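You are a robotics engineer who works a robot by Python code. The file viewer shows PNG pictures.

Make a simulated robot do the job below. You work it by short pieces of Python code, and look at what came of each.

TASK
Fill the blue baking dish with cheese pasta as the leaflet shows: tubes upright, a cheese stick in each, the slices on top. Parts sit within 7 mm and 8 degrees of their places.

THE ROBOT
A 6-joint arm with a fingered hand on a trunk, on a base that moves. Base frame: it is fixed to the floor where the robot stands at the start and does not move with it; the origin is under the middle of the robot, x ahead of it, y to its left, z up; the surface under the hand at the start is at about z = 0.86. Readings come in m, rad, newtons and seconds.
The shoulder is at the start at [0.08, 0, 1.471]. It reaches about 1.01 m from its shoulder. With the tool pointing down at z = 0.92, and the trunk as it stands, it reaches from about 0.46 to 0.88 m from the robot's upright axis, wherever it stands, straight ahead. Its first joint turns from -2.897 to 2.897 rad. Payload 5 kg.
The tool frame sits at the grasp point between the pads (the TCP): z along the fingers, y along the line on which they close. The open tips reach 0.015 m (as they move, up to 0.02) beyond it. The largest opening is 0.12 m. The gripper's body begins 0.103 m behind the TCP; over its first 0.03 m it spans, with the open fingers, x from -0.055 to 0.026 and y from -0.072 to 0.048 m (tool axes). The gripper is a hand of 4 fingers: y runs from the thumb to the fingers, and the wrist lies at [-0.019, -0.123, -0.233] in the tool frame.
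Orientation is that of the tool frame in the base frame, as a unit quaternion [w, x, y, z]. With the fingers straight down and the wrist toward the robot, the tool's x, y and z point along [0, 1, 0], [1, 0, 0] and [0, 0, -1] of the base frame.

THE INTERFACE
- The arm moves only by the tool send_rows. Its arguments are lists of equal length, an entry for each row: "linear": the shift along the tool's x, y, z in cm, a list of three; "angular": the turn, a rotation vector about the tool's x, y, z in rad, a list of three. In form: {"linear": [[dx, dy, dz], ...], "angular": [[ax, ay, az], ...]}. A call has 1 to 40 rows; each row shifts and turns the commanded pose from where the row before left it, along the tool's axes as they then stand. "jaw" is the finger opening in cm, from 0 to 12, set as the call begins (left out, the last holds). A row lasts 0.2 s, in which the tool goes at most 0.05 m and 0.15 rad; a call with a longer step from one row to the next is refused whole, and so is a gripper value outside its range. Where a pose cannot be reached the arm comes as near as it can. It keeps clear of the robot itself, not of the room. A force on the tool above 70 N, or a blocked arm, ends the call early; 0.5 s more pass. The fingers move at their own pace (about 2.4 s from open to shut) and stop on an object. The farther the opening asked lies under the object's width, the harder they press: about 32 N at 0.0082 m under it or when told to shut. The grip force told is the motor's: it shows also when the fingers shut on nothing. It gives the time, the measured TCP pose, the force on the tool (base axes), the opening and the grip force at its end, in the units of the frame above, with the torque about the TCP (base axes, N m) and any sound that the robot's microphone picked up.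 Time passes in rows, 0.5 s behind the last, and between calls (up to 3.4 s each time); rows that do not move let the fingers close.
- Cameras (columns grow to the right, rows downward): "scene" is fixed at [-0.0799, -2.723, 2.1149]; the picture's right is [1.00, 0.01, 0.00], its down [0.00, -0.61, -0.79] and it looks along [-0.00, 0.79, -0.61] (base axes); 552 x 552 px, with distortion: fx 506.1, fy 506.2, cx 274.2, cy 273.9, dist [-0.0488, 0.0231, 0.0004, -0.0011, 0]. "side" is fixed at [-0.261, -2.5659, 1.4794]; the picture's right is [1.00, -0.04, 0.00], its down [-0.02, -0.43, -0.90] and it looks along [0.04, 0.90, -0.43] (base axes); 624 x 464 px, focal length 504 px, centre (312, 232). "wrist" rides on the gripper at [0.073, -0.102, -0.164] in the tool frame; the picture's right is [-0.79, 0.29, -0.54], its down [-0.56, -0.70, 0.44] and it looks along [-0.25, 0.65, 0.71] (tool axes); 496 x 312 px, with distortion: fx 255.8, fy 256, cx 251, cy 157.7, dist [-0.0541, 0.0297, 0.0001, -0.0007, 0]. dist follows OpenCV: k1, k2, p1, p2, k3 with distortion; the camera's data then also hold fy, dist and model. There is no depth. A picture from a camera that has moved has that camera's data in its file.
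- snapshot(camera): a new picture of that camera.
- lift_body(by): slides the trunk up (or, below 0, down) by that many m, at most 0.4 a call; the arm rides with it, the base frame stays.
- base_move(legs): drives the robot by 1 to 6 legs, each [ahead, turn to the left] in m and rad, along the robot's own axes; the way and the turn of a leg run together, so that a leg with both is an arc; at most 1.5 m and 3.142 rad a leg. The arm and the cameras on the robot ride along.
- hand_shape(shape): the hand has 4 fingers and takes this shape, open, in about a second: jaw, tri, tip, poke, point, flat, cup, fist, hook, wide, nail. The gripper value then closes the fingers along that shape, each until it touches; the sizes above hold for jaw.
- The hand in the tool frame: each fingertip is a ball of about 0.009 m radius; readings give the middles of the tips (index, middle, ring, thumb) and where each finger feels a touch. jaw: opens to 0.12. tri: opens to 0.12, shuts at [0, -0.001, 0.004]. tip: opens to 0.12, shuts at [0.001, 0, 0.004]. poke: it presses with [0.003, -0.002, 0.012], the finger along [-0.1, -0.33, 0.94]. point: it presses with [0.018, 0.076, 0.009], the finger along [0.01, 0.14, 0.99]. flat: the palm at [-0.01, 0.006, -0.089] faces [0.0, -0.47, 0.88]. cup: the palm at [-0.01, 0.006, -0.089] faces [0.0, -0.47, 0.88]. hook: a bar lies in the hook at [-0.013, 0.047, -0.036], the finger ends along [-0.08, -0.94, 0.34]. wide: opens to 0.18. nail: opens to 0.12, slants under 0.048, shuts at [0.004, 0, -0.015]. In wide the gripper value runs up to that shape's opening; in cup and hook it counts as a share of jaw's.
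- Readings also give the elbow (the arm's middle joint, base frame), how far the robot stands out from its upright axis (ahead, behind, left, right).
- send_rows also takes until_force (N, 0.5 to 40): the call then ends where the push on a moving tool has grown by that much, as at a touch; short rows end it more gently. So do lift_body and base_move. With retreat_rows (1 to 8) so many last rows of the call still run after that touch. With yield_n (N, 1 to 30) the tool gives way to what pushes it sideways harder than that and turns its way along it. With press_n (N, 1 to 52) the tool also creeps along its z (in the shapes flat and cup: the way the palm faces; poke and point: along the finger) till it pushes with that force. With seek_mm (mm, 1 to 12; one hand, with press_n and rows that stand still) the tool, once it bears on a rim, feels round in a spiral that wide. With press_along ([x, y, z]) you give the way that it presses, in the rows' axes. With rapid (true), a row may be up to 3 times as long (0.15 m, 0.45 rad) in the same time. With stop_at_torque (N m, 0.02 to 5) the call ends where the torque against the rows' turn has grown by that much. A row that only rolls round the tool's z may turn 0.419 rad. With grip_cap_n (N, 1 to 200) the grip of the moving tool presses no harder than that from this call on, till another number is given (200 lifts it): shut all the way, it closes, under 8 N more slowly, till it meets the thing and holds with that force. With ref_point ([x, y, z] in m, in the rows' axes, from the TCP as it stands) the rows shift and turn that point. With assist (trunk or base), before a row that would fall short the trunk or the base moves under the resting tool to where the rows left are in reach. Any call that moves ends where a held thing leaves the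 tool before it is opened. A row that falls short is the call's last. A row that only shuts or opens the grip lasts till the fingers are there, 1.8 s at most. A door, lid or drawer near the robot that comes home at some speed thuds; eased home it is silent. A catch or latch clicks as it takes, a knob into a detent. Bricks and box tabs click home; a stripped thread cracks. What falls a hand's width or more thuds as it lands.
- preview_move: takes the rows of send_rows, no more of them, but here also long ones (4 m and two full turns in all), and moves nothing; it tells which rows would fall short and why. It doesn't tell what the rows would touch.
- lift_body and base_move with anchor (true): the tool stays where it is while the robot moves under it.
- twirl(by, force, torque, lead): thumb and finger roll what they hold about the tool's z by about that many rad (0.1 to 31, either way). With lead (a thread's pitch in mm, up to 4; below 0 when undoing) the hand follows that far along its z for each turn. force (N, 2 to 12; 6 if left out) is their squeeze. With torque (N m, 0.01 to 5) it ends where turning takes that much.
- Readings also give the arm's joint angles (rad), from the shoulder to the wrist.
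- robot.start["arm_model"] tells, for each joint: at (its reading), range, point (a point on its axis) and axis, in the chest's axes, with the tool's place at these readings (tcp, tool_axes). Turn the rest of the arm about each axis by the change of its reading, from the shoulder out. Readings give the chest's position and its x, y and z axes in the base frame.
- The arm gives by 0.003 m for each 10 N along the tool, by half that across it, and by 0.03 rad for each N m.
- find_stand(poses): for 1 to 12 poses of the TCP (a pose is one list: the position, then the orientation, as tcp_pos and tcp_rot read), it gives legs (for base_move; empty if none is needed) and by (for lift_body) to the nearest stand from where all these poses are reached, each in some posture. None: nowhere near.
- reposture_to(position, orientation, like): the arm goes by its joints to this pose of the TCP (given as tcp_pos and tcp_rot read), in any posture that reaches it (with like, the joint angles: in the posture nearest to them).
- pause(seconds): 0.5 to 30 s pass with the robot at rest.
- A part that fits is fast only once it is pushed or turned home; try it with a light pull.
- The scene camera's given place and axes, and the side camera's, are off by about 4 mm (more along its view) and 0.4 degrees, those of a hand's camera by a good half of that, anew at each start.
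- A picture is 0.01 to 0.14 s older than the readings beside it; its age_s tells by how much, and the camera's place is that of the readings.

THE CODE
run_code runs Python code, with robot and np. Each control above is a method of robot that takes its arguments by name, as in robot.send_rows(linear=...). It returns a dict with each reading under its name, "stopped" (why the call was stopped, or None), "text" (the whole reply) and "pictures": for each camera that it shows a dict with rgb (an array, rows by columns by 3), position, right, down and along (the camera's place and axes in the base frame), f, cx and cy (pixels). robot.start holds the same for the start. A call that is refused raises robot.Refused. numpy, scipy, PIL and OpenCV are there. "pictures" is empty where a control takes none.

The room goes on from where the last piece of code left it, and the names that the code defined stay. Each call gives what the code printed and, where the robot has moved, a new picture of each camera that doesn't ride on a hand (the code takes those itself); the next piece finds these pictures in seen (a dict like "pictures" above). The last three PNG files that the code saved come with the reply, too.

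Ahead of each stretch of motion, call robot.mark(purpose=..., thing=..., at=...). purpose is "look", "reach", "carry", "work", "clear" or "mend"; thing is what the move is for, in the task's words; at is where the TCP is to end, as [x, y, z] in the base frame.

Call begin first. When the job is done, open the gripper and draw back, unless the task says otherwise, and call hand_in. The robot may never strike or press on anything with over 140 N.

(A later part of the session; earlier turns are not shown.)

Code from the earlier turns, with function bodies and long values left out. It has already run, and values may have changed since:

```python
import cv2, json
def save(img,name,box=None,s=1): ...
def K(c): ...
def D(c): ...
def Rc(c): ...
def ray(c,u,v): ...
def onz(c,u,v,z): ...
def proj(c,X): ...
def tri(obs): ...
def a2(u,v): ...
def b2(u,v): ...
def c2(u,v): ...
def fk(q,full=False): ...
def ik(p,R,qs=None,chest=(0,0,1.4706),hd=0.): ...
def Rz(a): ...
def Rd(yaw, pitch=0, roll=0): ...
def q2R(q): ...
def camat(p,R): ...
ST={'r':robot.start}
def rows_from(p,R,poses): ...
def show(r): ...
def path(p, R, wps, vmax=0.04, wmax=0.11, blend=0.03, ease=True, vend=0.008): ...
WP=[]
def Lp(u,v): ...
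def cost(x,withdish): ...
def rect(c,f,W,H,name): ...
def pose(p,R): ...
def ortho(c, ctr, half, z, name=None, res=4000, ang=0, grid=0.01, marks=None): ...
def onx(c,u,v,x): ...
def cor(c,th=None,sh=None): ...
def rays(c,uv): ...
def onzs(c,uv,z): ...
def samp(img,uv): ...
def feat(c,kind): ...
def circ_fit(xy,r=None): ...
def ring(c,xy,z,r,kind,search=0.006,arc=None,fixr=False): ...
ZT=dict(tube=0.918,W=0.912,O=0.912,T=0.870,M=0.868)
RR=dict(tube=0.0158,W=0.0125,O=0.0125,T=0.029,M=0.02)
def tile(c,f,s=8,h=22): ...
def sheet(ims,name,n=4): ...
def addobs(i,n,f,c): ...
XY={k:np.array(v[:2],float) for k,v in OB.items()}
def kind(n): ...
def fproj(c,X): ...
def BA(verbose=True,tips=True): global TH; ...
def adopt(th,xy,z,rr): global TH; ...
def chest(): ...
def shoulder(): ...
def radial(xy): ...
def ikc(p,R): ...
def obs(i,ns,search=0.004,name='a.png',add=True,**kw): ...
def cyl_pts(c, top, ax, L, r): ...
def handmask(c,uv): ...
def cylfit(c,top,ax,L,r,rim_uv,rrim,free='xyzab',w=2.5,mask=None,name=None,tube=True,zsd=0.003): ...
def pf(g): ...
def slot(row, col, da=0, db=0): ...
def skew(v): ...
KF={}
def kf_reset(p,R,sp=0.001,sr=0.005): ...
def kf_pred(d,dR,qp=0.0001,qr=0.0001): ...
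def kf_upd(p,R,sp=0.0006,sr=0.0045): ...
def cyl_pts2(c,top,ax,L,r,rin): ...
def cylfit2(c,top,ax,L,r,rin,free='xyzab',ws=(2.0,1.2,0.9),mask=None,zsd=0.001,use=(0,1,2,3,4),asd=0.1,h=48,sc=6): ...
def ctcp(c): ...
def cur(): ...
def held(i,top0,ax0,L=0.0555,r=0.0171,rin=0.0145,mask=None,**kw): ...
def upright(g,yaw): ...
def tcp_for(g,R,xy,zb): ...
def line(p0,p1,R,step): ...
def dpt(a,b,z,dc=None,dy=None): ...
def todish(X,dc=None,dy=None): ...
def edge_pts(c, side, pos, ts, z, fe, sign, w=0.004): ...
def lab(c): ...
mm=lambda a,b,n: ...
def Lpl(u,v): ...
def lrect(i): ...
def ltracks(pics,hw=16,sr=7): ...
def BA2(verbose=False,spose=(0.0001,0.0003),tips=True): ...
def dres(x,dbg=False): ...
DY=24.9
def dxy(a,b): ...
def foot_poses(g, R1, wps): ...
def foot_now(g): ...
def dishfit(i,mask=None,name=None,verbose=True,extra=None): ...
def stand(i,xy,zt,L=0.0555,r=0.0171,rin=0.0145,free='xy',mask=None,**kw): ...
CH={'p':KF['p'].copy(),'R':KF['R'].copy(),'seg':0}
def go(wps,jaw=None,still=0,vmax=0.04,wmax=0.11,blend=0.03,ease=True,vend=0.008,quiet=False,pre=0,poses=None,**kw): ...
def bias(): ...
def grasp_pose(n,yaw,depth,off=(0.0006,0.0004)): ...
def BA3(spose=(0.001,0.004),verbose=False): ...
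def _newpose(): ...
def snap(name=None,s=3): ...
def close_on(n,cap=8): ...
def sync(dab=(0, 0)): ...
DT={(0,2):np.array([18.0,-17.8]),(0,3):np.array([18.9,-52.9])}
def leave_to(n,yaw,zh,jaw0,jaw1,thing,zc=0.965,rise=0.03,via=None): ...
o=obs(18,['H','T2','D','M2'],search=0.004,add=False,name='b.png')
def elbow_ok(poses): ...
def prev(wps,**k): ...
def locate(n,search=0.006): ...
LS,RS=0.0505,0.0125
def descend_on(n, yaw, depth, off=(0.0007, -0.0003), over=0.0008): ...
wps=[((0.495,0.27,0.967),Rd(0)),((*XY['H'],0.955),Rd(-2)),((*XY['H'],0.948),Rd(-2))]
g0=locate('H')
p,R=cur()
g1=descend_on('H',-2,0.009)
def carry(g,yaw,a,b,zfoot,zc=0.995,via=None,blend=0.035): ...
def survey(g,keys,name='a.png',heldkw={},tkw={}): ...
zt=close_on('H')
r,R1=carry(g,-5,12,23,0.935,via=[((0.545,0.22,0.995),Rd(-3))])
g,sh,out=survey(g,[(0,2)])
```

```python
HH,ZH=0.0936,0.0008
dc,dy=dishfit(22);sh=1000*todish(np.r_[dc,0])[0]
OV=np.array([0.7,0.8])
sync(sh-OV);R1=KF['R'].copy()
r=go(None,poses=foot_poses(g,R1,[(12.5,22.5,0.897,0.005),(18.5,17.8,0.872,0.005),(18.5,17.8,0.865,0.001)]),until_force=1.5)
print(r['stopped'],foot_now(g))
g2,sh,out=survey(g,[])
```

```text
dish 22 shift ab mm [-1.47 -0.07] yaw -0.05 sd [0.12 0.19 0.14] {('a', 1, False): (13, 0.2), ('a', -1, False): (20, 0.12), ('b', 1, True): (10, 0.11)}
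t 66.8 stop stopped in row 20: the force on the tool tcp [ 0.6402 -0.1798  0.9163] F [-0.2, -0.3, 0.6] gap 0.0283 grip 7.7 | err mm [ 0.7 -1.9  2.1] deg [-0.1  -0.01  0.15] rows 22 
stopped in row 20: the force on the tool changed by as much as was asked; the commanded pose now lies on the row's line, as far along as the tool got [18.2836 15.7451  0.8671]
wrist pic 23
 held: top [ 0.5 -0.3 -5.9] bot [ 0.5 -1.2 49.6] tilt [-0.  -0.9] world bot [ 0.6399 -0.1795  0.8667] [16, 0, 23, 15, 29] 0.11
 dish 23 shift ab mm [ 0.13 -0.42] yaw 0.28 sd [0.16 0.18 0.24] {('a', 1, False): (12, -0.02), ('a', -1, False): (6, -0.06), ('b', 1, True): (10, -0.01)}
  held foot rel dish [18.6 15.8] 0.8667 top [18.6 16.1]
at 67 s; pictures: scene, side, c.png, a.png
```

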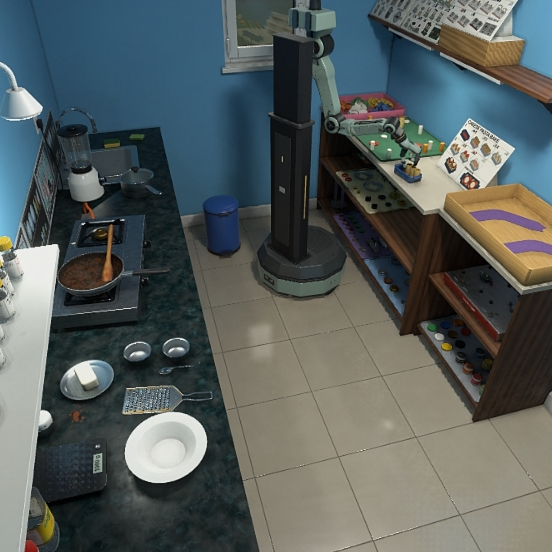

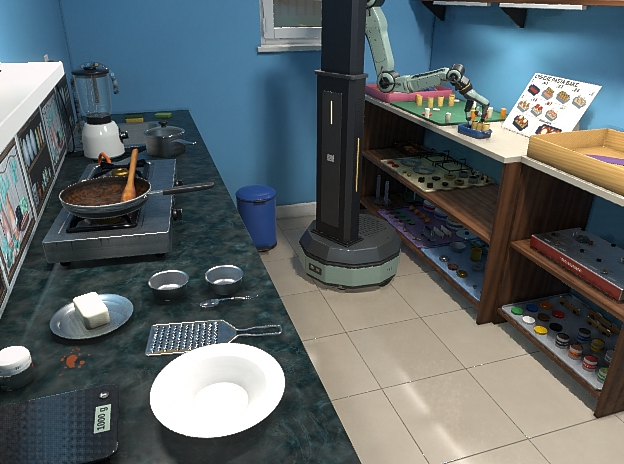

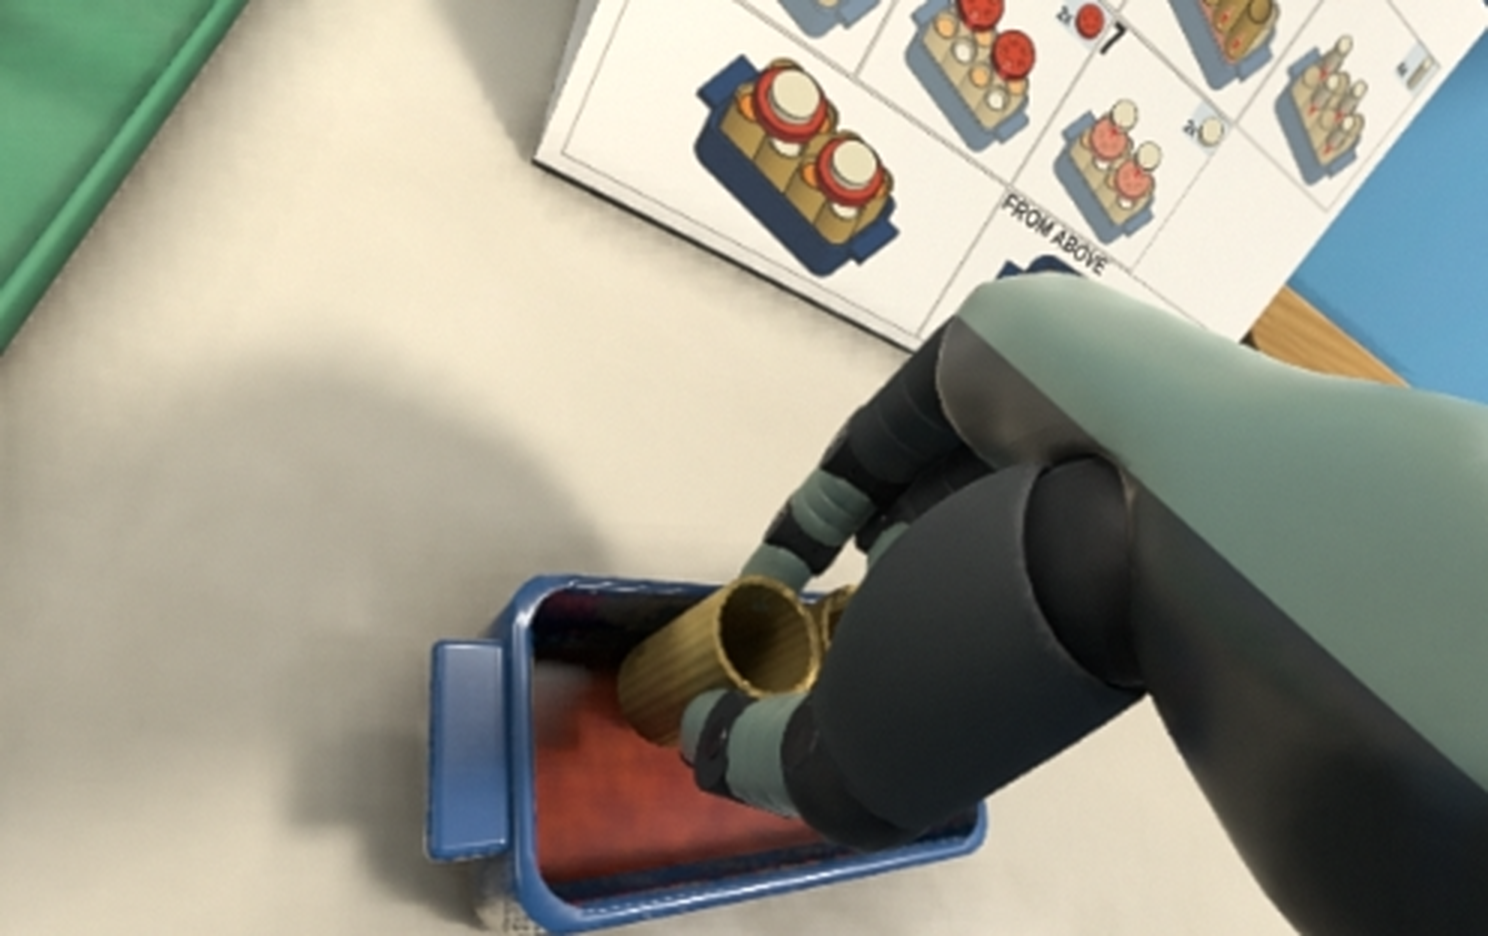

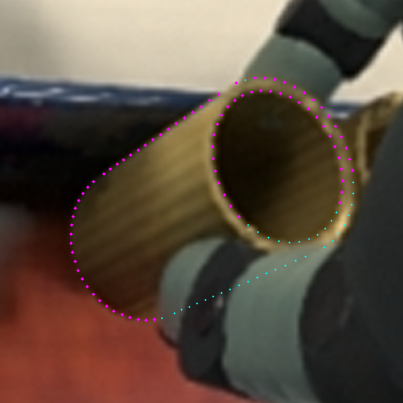

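```python
DT[(0,1)]=np.array([18.6,16.0])
for n in 'ABCDE': XY[n]=XY[n]+[0.001,0]
def fetch(n,yaw,depth,jaw0,jaw1,thing,via=None):
    r=leave_to(n,yaw,ZT[kind(n)]+0.028,jaw0,jaw1,thing,via=via);assert 'out of reach' not in r['text']
    g0=locate(n);assert np.linalg.norm(cur()[0][:2]-XY[n])<0.012 and sum(g0['n'])>50
    g1=descend_on(n,yaw,depth);sheet([g0['im'],g1['im']],'b.png',2)
    p,R=cur();e=R.T@(g1['top']-p);return e
e=fetch('D',22,0.009,4.6,4.6,'pasta tube');assert np.abs(e[:2]).max()<0.002
zt=close_on('D');c=snap();g=held(len(WP)-1,[0.0005,-0.0005,zt],[0,-0.01,1])
r,R1=carry(g,-5,2,51,0.933)
g,sh,out=survey(g,[])
```

```text
preview 21 every row is in reach elbow 0.104 ik 0.0
t 68.4 stop  tcp [ 0.6389 -0.1792  0.9164] F [0.0, 0.08, 0.18] gap 0.0459 grip 0.0 | err mm [-1.3  0.6  0.1] deg [-0.08  0.03  0.18] rows 1 
t 73.2 stop  tcp [0.5791 0.4392 0.9505] F [-0.1, -0.5, 0.2] gap 0.0459 grip 0.0 | err mm [-1.9  0.4  0.9] deg [ 0.34 -0.14  0.01] rows 22 
wrist pic 24
  D at [0.5798 0.4382 0.9216] moved [-1.3 -0.5] ring [0. 0.] [15, 2, 24, 20, 31] in tool [-1.3  0.1 28.9]
t 74.2 stop  tcp [0.58   0.4376 0.9168] F [-0.7, 0.1, 0.1] gap 0.0459 grip 0.1 | err mm [-0.3 -0.   0.6] deg [ 0.35 -0.06  0.09] rows 4 
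wrist pic 25
  D at [0.5804 0.4375 0.9216] moved [ 0.6 -0.7] ring [ 0.3 -0.1] [15, 0, 17, 7, 27] in tool [-0.2  0.4 -4.9]
t 75.7 stop  tcp [0.5799 0.4375 0.917 ] F [0.16, 0.2, 0.12] gap 0.0283 grip 7.6 | err mm [-0.2 -0.1  0.5] deg [ 0.36 -0.08  0.06] rows 1 
 touch [[-0.0001, 0.0161, 0.0051], None, None, [0.0006, -0.0176, 0.0033]]
wrist pic 26
 held: top [ 0.1 -2.6 -5. ] bot [-0.3 -1.6 50.5] tilt [-0.4  1.1] world bot [0.5787 0.437  0.8665] [15, 0, 23, 12, 26] 0.18
preview 21 every row is in reach elbow 0.106 ik 0.0
t 80.5 stop  tcp [ 0.6131 -0.1556  0.9836] F [0.4, 1.1, -0.3] gap 0.0281 grip 8.0 | err mm [ 0.9 -1.1  0.1] deg [ 0.16 -0.06 -0.01] rows 22 
wrist pic 27
 held: top [ 0.7 -2.3 -5. ] bot [ 0.6 -1.6 50.5] tilt [-0.1  0.7] world bot [ 0.6107 -0.1543  0.9331] [15, 0, 23, 16, 27] 0.19
 dish 27 shift ab mm [-0.1 -0.6] yaw 0.23 sd [0.37 0.24 0.5 ] {('a', 1, False): (6, 0.08), ('a', -1, False): (6, 0.11), ('b', 1, True): (10, 0.01)}
  held foot rel dish [ 3.  51.2] 0.9331 top [ 3.  50.7]
at 81 s; pictures: scene, side, b.png, c.png, a.png
```

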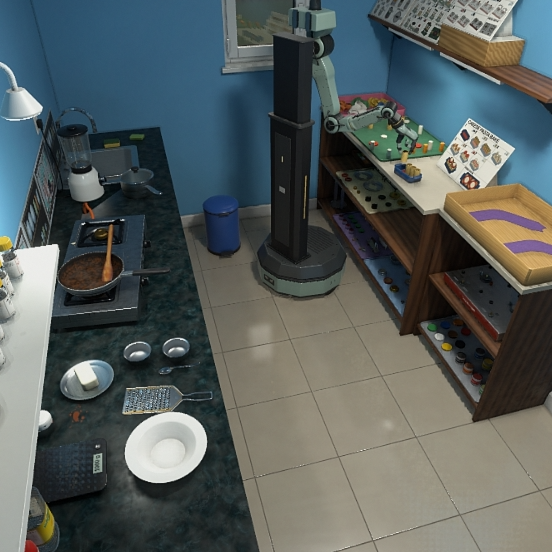

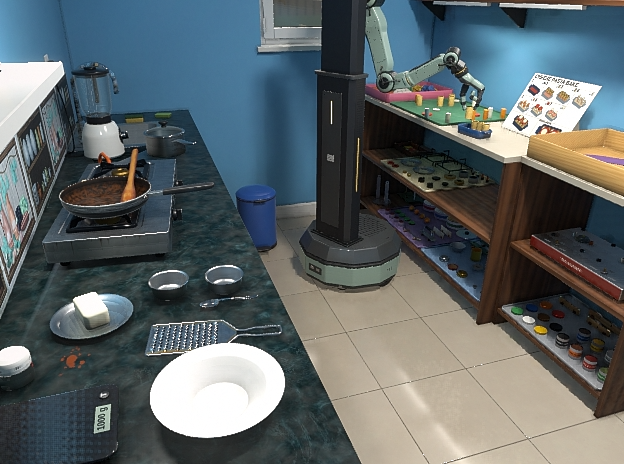

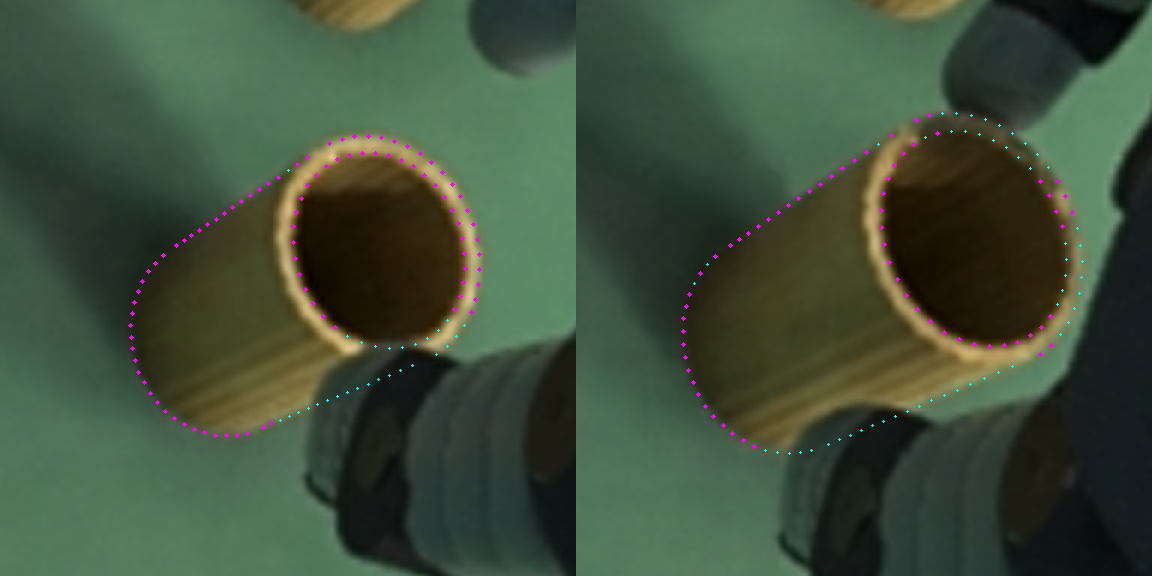

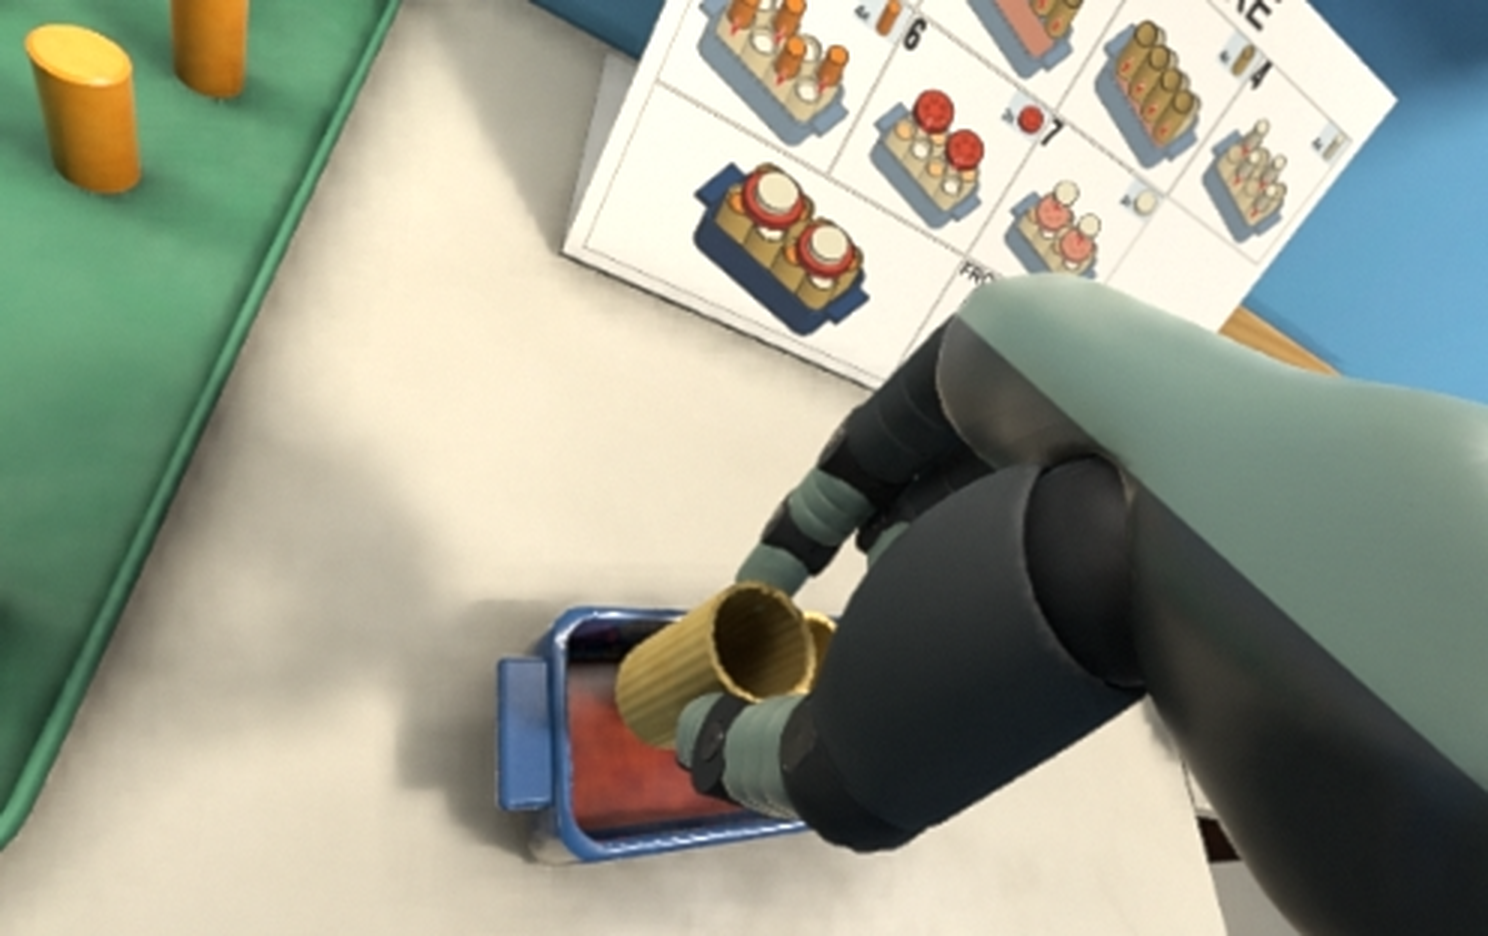

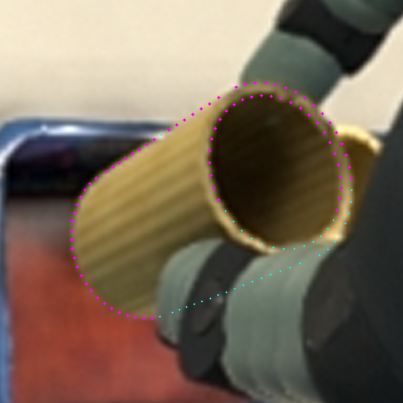

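```python
OV=np.array([0.7,0.2])
sync(sh-OV);R1=KF['R'].copy()
r=go(None,poses=foot_poses(g,R1,[(4,51.2,0.897,0.005),(15,52.6,0.885,0.005),(18.4,53.0,0.872,0.005),(18.4,53.0,0.865,0.001)]),until_force=1.5)
print(r['stopped'],foot_now(g))
g2,sh,out=survey(g,[])
```

```text
t 85.3 stop stopped in row 21: the force on the tool tcp [ 0.6255 -0.1464  0.9193] F [0.3, 0.1, 0.6] gap 0.0277 grip 8.2 | err mm [-0.7  0.4  3.8] deg [ 0.14 -0.11 -0.11] rows 23 
stopped in row 21: the force on the tool changed by as much as was asked; the commanded pose now lies on the row's line, as far along as the tool got [18.0278 53.7234  0.8688]
wrist pic 28
 held: top [ 0.9 -2.2 -5.2] bot [ 0.4 -2.1 50.3] tilt [-0.5  0.1] world bot [ 0.6226 -0.1452  0.869 ] [12, 0, 3, 17, 27] 0.19
 dish 28 shift ab mm [-0.32  0.26] yaw -0.21 sd [0.41 0.26 0.51] {('a', 1, False): (2, 0.12), ('a', -1, False): (8, 0.03), ('b', 1, True): (10, 0.05)}
  held foot rel dish [17.8 53.5] 0.869 top [18.5 53.1]
at 85 s; pictures: scene, side, c.png, a.png
```

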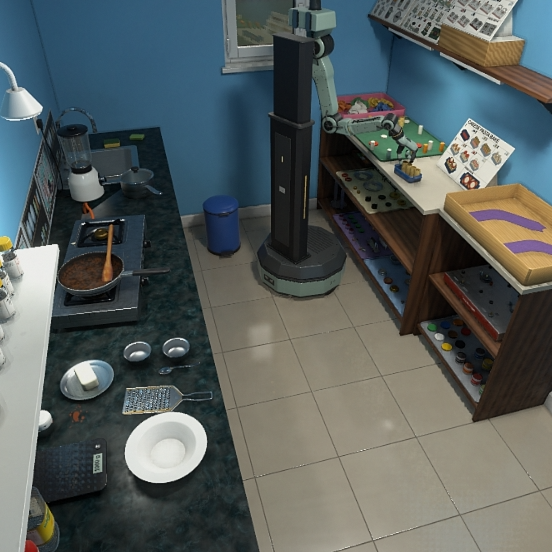

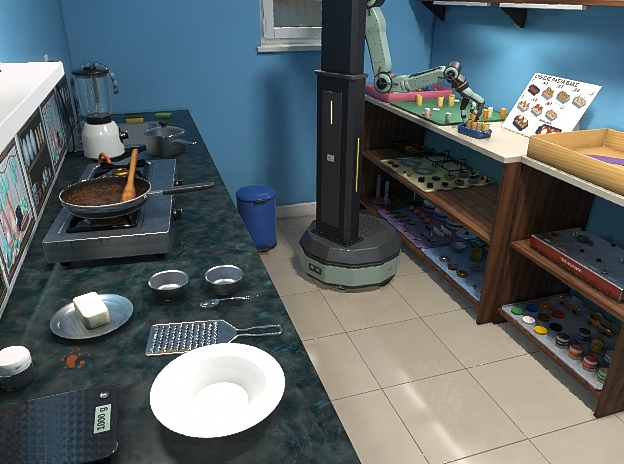

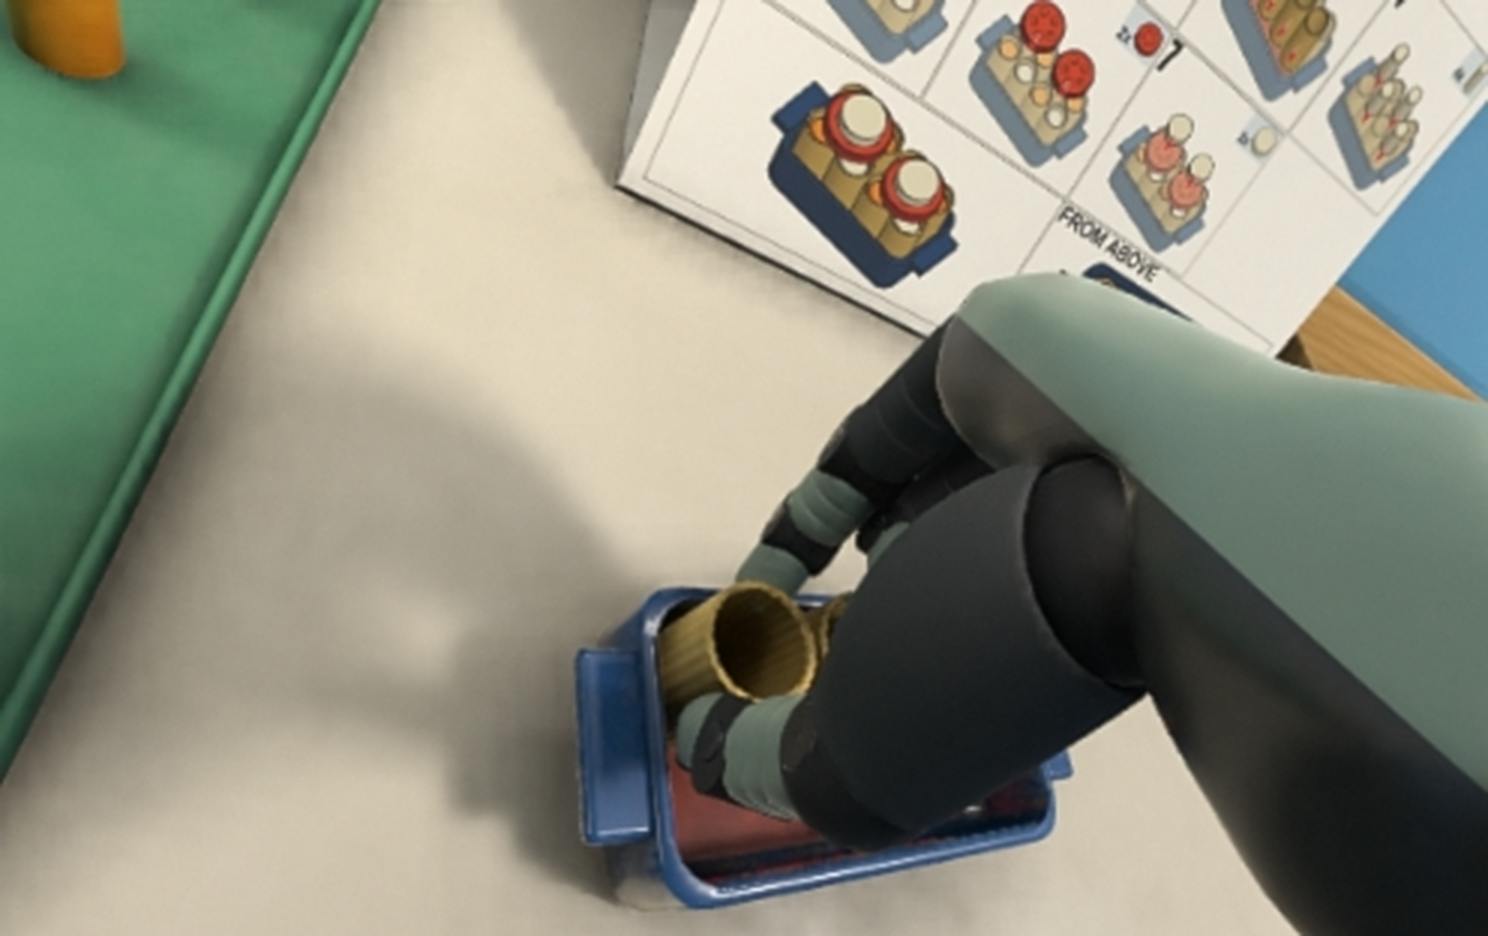

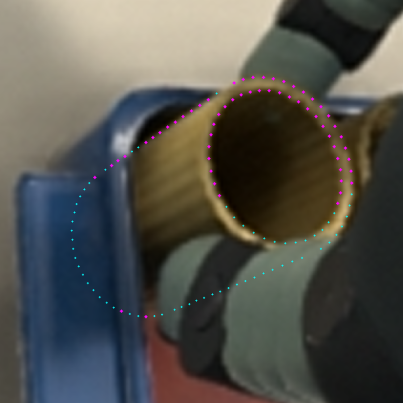

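```python
DT[(0,0)]=np.array([18.2,53.2])
e=fetch('C',18,0.008,4.6,4.6,'pasta tube');assert np.abs(e[:2]).max()<0.002
zt=close_on('C');c=snap();g=held(len(WP)-1,[0.0005,-0.001,zt],[0,0,1])
r,R1=carry(g,-47,-17.5,44,0.932)
g,sh,out=survey(g,[(0,0),(0,1),(0,2)])
```

```text
preview 21 every row is in reach elbow 0.107 ik 0.0
t 86.8 stop  tcp [ 0.6256 -0.1464  0.9189] F [-0.24, 0.01, 0.35] gap 0.0444 grip 0.1 | err mm [ 0.2 -0.  -0.4] deg [ 0.14 -0.08 -0.1 ] rows 1 
t 91.6 stop  tcp [0.6527 0.4796 0.9516] F [0.3, -0.6, 0.3] gap 0.0445 grip 0.0 | err mm [-0.5  1.2  2. ] deg [ 0.01 -0.13  0.14] rows 22 
wrist pic 29
  C at [0.6533 0.4777 0.9216] moved [ 0.1 -0.6] ring [ 0.1 -0.1] [15, 2, 24, 19, 29] in tool [-1.9 -0.1 30. ]
t 92.6 stop  tcp [0.654  0.4786 0.9163] F [0.0, 0.7, -0.4] gap 0.0445 grip 0.1 | err mm [ 0.2  1.5 -0.8] deg [ 0.01 -0.08  0.18] rows 4 
wrist pic 30
  C at [0.6523 0.478  0.9216] moved [-1.   0.3] ring [0.3 0. ] [15, 0, 18, 6, 33] in tool [-0.  -1.8 -5.3]
t 94.1 stop  tcp [0.6538 0.4787 0.9165] F [0.22, 0.04, 0.16] gap 0.0282 grip 7.6 | err mm [-0.1  0.7 -0.2] deg [ 0.03 -0.09  0.17] rows 1 
 touch [[0.0017, 0.0153, 0.0046], None, None, [-0.0012, -0.0188, 0.0033]]
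wrist pic 31
 held: top [-0.3 -2.7 -5.5] bot [-0.3 -2.7 50. ] tilt [-0.1 -0.1] world bot [0.6514 0.4776 0.8665] [15, 0, 23, 14, 20] 0.13
preview 22 every row is in reach elbow 0.112 ik 0.0
t 98.9 stop  tcp [ 0.5963 -0.1717  0.9822] F [1.3, 0.1, -0.6] gap 0.0278 grip 8.4 | err mm [-0.7 -1.1  0.2] deg [-0.32  0.1   0.06] rows 23 
wrist pic 32
 held: top [ 0.2 -2.6 -5.2] bot [ 0.1 -2.7 50.3] tilt [-0.1 -0.1] world bot [ 0.5946 -0.17    0.9319] [16, 0, 23, 15, 26] 0.12
 dish 32 shift ab mm [0.31 0.08] yaw 0.05 sd [0.11 0.18 0.1 ] {('a', 1, False): (20, 0.02), ('a', -1, False): (3, 0.1), ('b', 1, True): (10, 0.05), ('b', -1, True): (1, 1.29)}
  tube (0, 0) rel dish [18.  53.1] was [18.2 53.2] [13, 14, 9, 24, 40] 0.18
  tube (0, 1) rel dish [17.2 16.8] was [18.6 16. ] [14, 11, 2, 24, 40] 0.1
  tube (0, 2) rel dish [ 17.8 -18.6] was [ 18.  -17.8] [12, 9, 11, 20, 40] 0.22
  held foot rel dish [-18.7  43.1] 0.9319 top [-18.5  43.3]
at 99 s; pictures: scene, side, b.png, c.png, a.png
```

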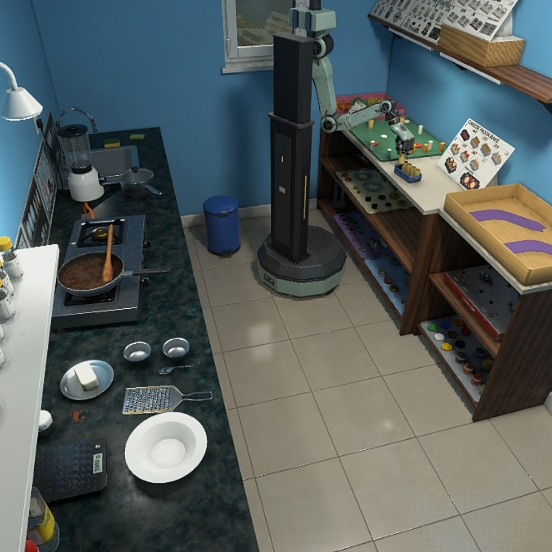

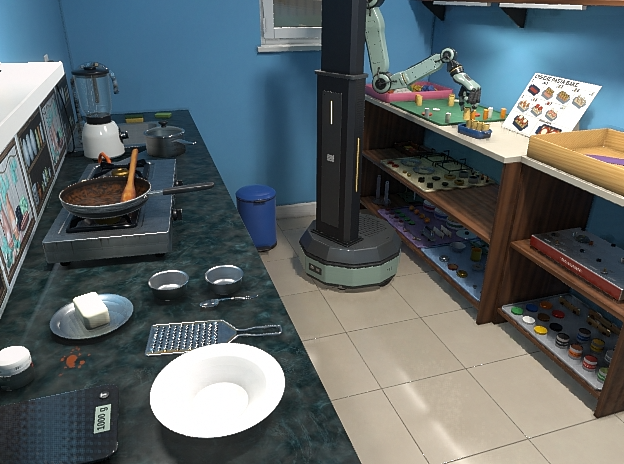

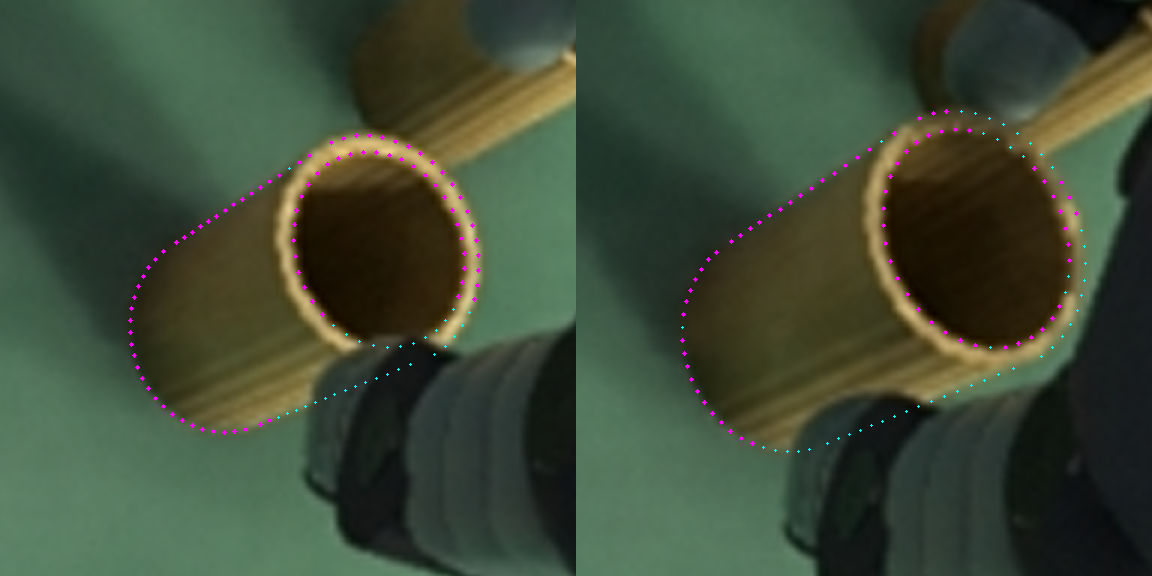

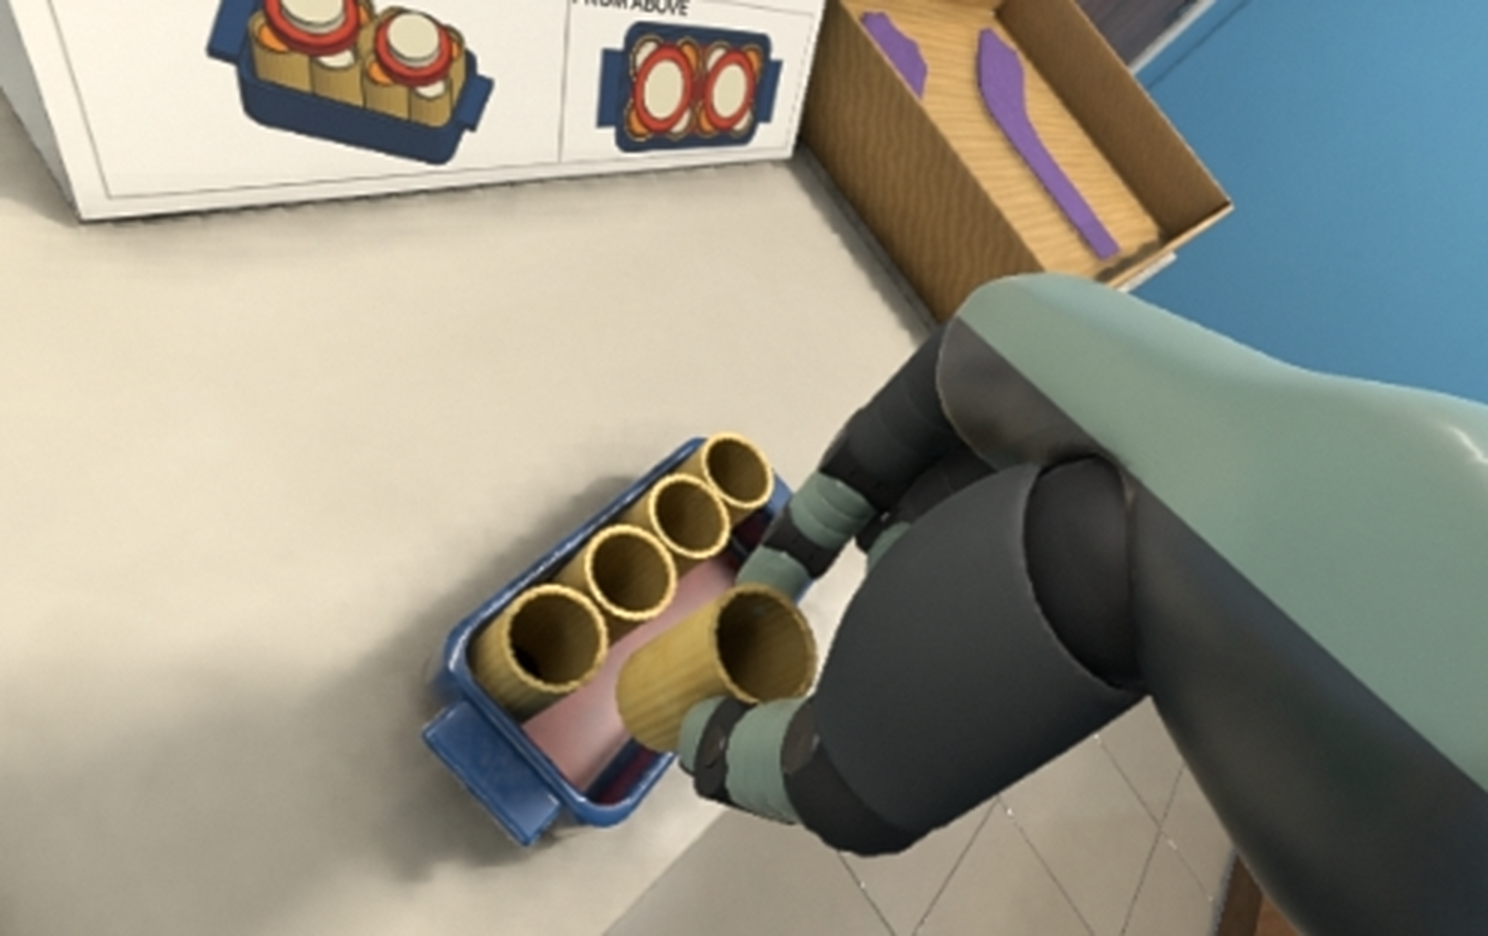

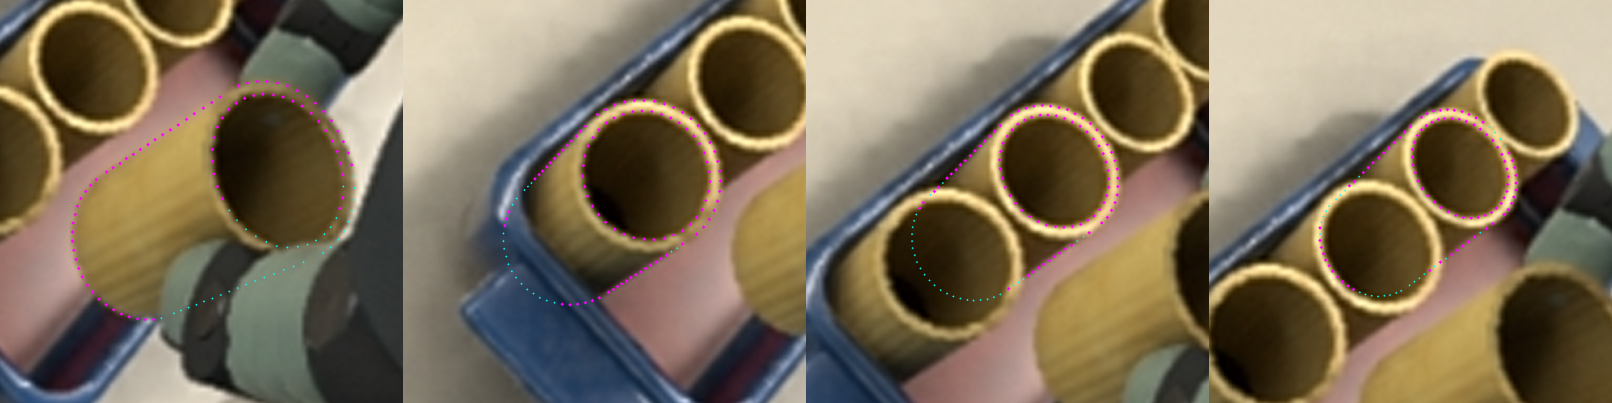

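```python
TK=dict(use=(3,4))
g,sh,out=survey(g,[(0,0),(0,1),(0,2),(0,3)],tkw=TK);DT.update(out)
OV=np.array([0.7,0.2])
sync(sh-OV);R1=KF['R'].copy()
r=go(None,poses=foot_poses(g,R1,[(-18.3,43,0.919,0.005),(-17,43,0.905,0.005),(-17,43.5,0.896,0.005),(-18,52.5,0.881,0.005),(-18,53.6,0.872,0.005),(-18,53.6,0.865,0.001)]),until_force=1.5)
print(r['stopped'],foot_now(g))
g2,sh,out=survey(g,[(0,0),(0,1)],tkw=TK)
```

```text
wrist pic 33
 held: top [ 0.1 -2.5 -5.1] bot [ 0.1 -2.6 50.4] tilt [ 0.1 -0.1] world bot [ 0.5946 -0.17    0.9318] [16, 0, 23, 15, 26] 0.15
 dish 33 shift ab mm [0.3  0.08] yaw 0.06 sd [0.11 0.18 0.1 ] {('a', 1, False): (19, 0.02), ('a', -1, False): (3, 0.08), ('b', 1, True): (10, 0.01), ('b', -1, True): (1, 1.19)}
  tube (0, 0) rel dish [17.9 53.1] was [18.2 53.2] [0, 0, 0, 24, 40] 0.19
  tube (0, 1) rel dish [17.2 16.8] was [18.6 16. ] [0, 0, 0, 24, 40] 0.1
  tube (0, 2) rel dish [ 17.7 -18.6] was [ 18.  -17.8] [0, 0, 0, 21, 40] 0.11
  tube (0, 3) rel dish [ 18.3 -52.7] was [ 18.9 -52.9] [0, 0, 0, 8, 40] 0.12
  held foot rel dish [-18.6  43. ] 0.9318 top [-18.5  43.2]
t 103.6 stop stopped in row 21: the force on the tool tcp [ 0.5926 -0.1622  0.9183] F [0.0, -0.5, 0.7] gap 0.0279 grip 7.7 | err mm [0.5 0.1 2.8] deg [-0.28  0.2   0.06] rows 22 
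stopped in row 21: the force on the tool changed by as much as was asked; the commanded pose now lies on the row's line, as far along as the tool got [-17.7623  53.3833   0.8678]
wrist pic 34
 held: top [-0.  -2.4 -5.1] bot [-0.2 -2.6 50.4] tilt [-0.2 -0.3] world bot [ 0.5906 -0.1606  0.8679] [16, 0, 4, 15, 27] 0.2
 dish 34 shift ab mm [0.67 1.12] yaw 0.07 sd [0.1  0.18 0.11] {('a', 1, False): (26, 0.05), ('b', 1, True): (10, 0.02)}
  tube (0, 0) rel dish [18.2 52.9] was [17.9 53.1] [0, 0, 0, 24, 40] 0.2
  tube (0, 1) rel dish [17.3 16.7] was [17.2 16.8] [0, 0, 0, 15, 29] 0.19
  held foot rel dish [-18.7  52.2] 0.8679 top [-18.3  52.2]
at 104 s; pictures: scene, side, c.png, a.png
```

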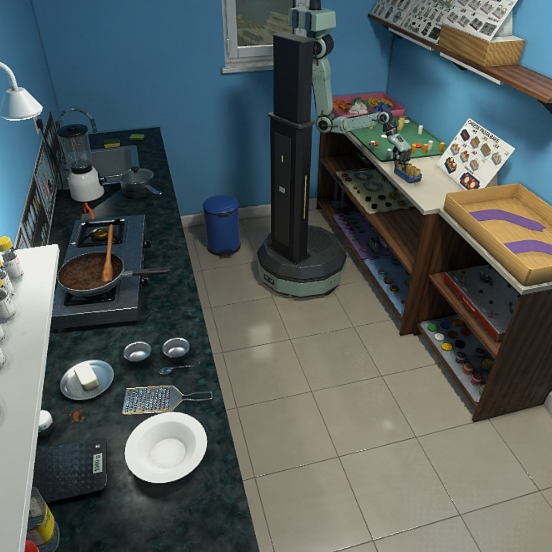

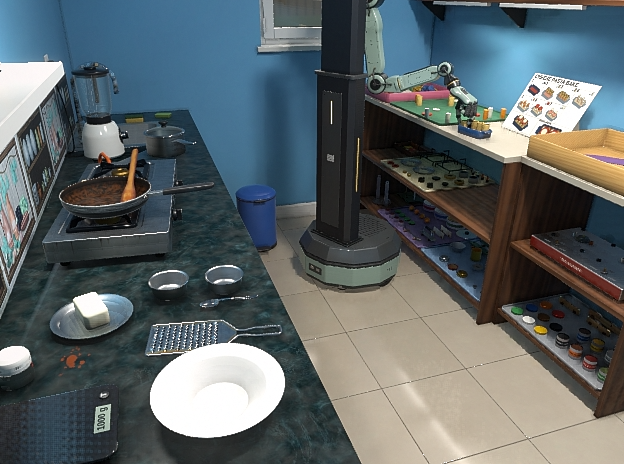

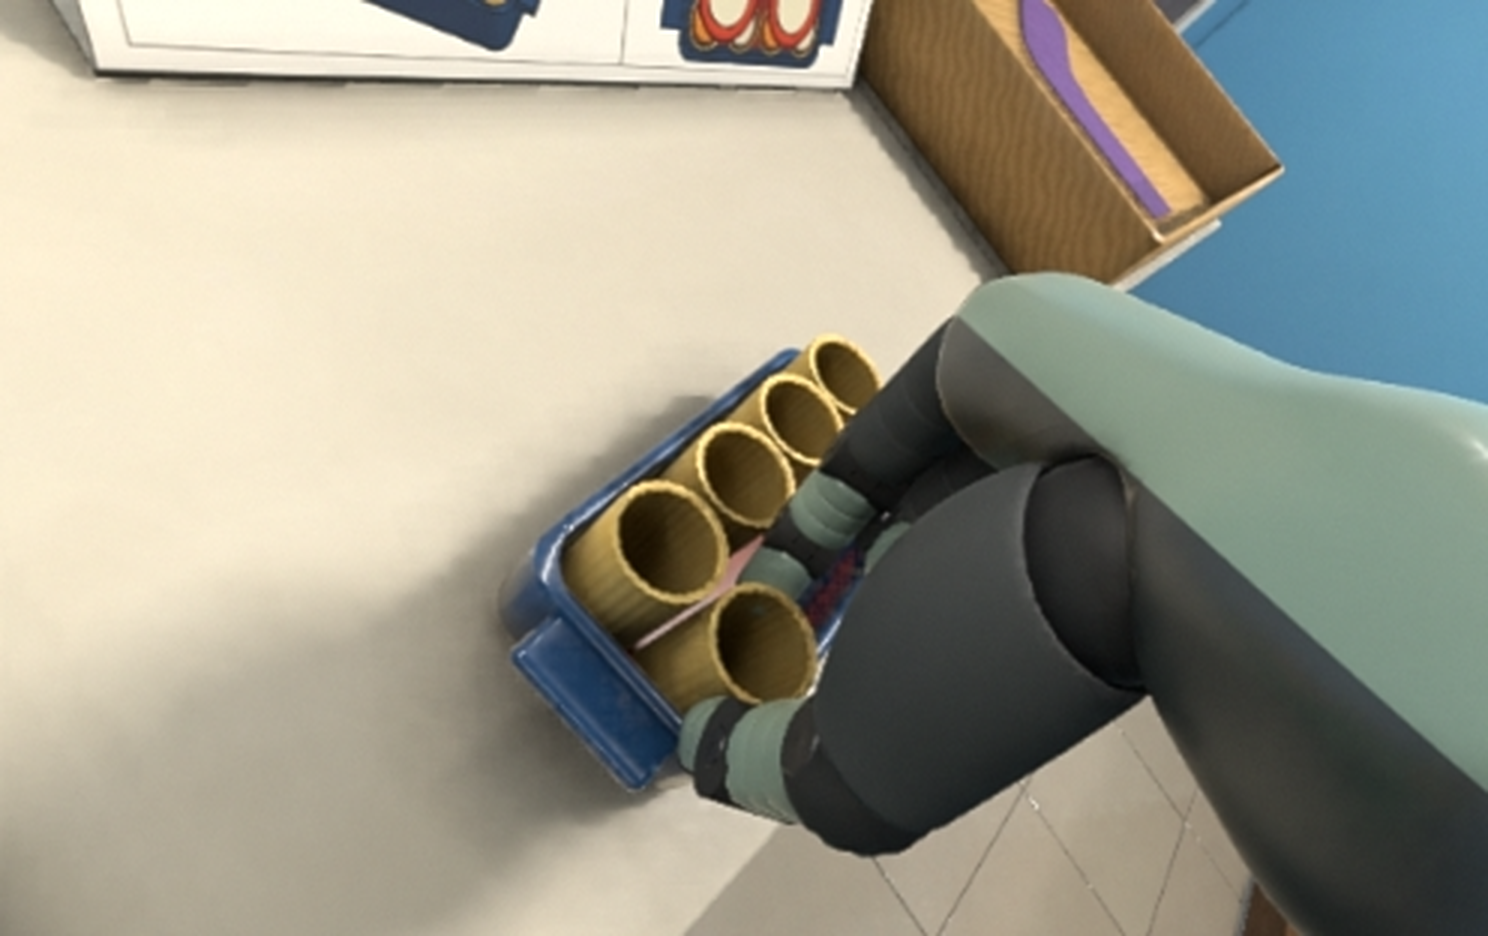

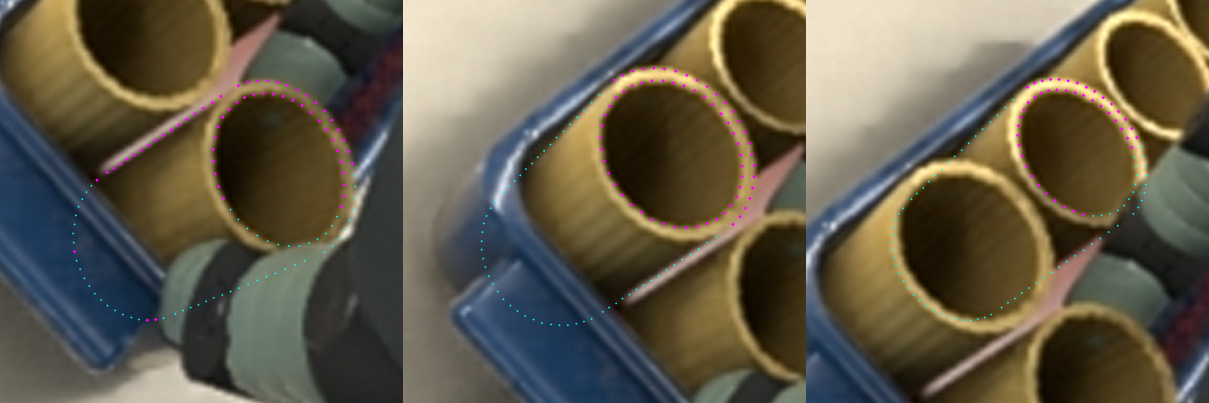

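```python
d=Rz(DY)@np.array([0.0002,0.0015,0.0002]);r=go(None,poses=[(KF['p']+d,KF['R'])])
DT[(1,0)]=np.array([-18.3,53.5])
r=leave_to('E',25,ZT['tube']+0.028,4.4,4.6,'pasta tube');assert 'out of reach' not in r['text']
g0=locate('E');save(WP[-1]['rgb'],'c.png',None,3);assert np.linalg.norm(cur()[0][:2]-XY['E'])<0.012 and sum(g0['n'])>50
g1=descend_on('E',25,0.0047,off=(0.0005,0.0003));sheet([g0['im'],g1['im']],'b.png',2)
g1z=stand(len(WP)-1,XY['E'],ZT['tube'],free='xyz',zsd=0.01);print(g1z['top'],ST['r']['tcp_pos'],ctcp(robot.snapshot(camera='wrist')['pictures']['wrist'])[0],KF['p'])
```

```text
t 104.0 stop  tcp [ 0.5915 -0.1618  0.9183] F [1.5, -2.0, 0.6] gap 0.0278 grip 7.7 | err mm [-0.7 -1.  -0.2] deg [-0.28 -0.    0.09] rows 1 
preview 22 every row is in reach elbow 0.071 ik 0.0
t 105.7 stop  tcp [ 0.5914 -0.1602  0.9178] F [-0.06, -0.5, 0.47] gap 0.046 grip 0.0 | err mm [-0.7  0.6 -0.7] deg [-0.32  0.02  0.03] rows 1 
t 110.5 stop  tcp [0.5291 0.5011 0.9488] F [0.7, 0.4, 0.9] gap 0.0468 grip 0.1 | err mm [-0.6  0.2 -0.9] deg [0.08 0.04 0.05] rows 23 
wrist pic 35
  E at [0.5299 0.4996 0.9216] moved [ 0.2 -1.3] ring [-0.  -0.2] [15, 1, 22, 19, 31] in tool [-1.7  0.1 27.1]
t 111.5 stop  tcp [0.5294 0.4989 0.9201] F [0.3, 0.2, -0.3] gap 0.0468 grip 0.1 | err mm [-0.4 -0.1 -0.3] deg [0.1  0.   0.13] rows 3 
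wrist pic 36
  E at [0.5294 0.5    0.9216] moved [-0.5  0.4] ring [ 0.3 -0. ] [16, 0, 20, 12, 33] in tool [ 1.   0.5 -1.5]
[0.5299 0.4999 0.9209] [0.53, 0.4986, 0.9202] [0.5289 0.4991 0.92  ] [0.5296 0.4989 0.9203]
at 111 s; pictures: scene, side, c.png, b.png
```

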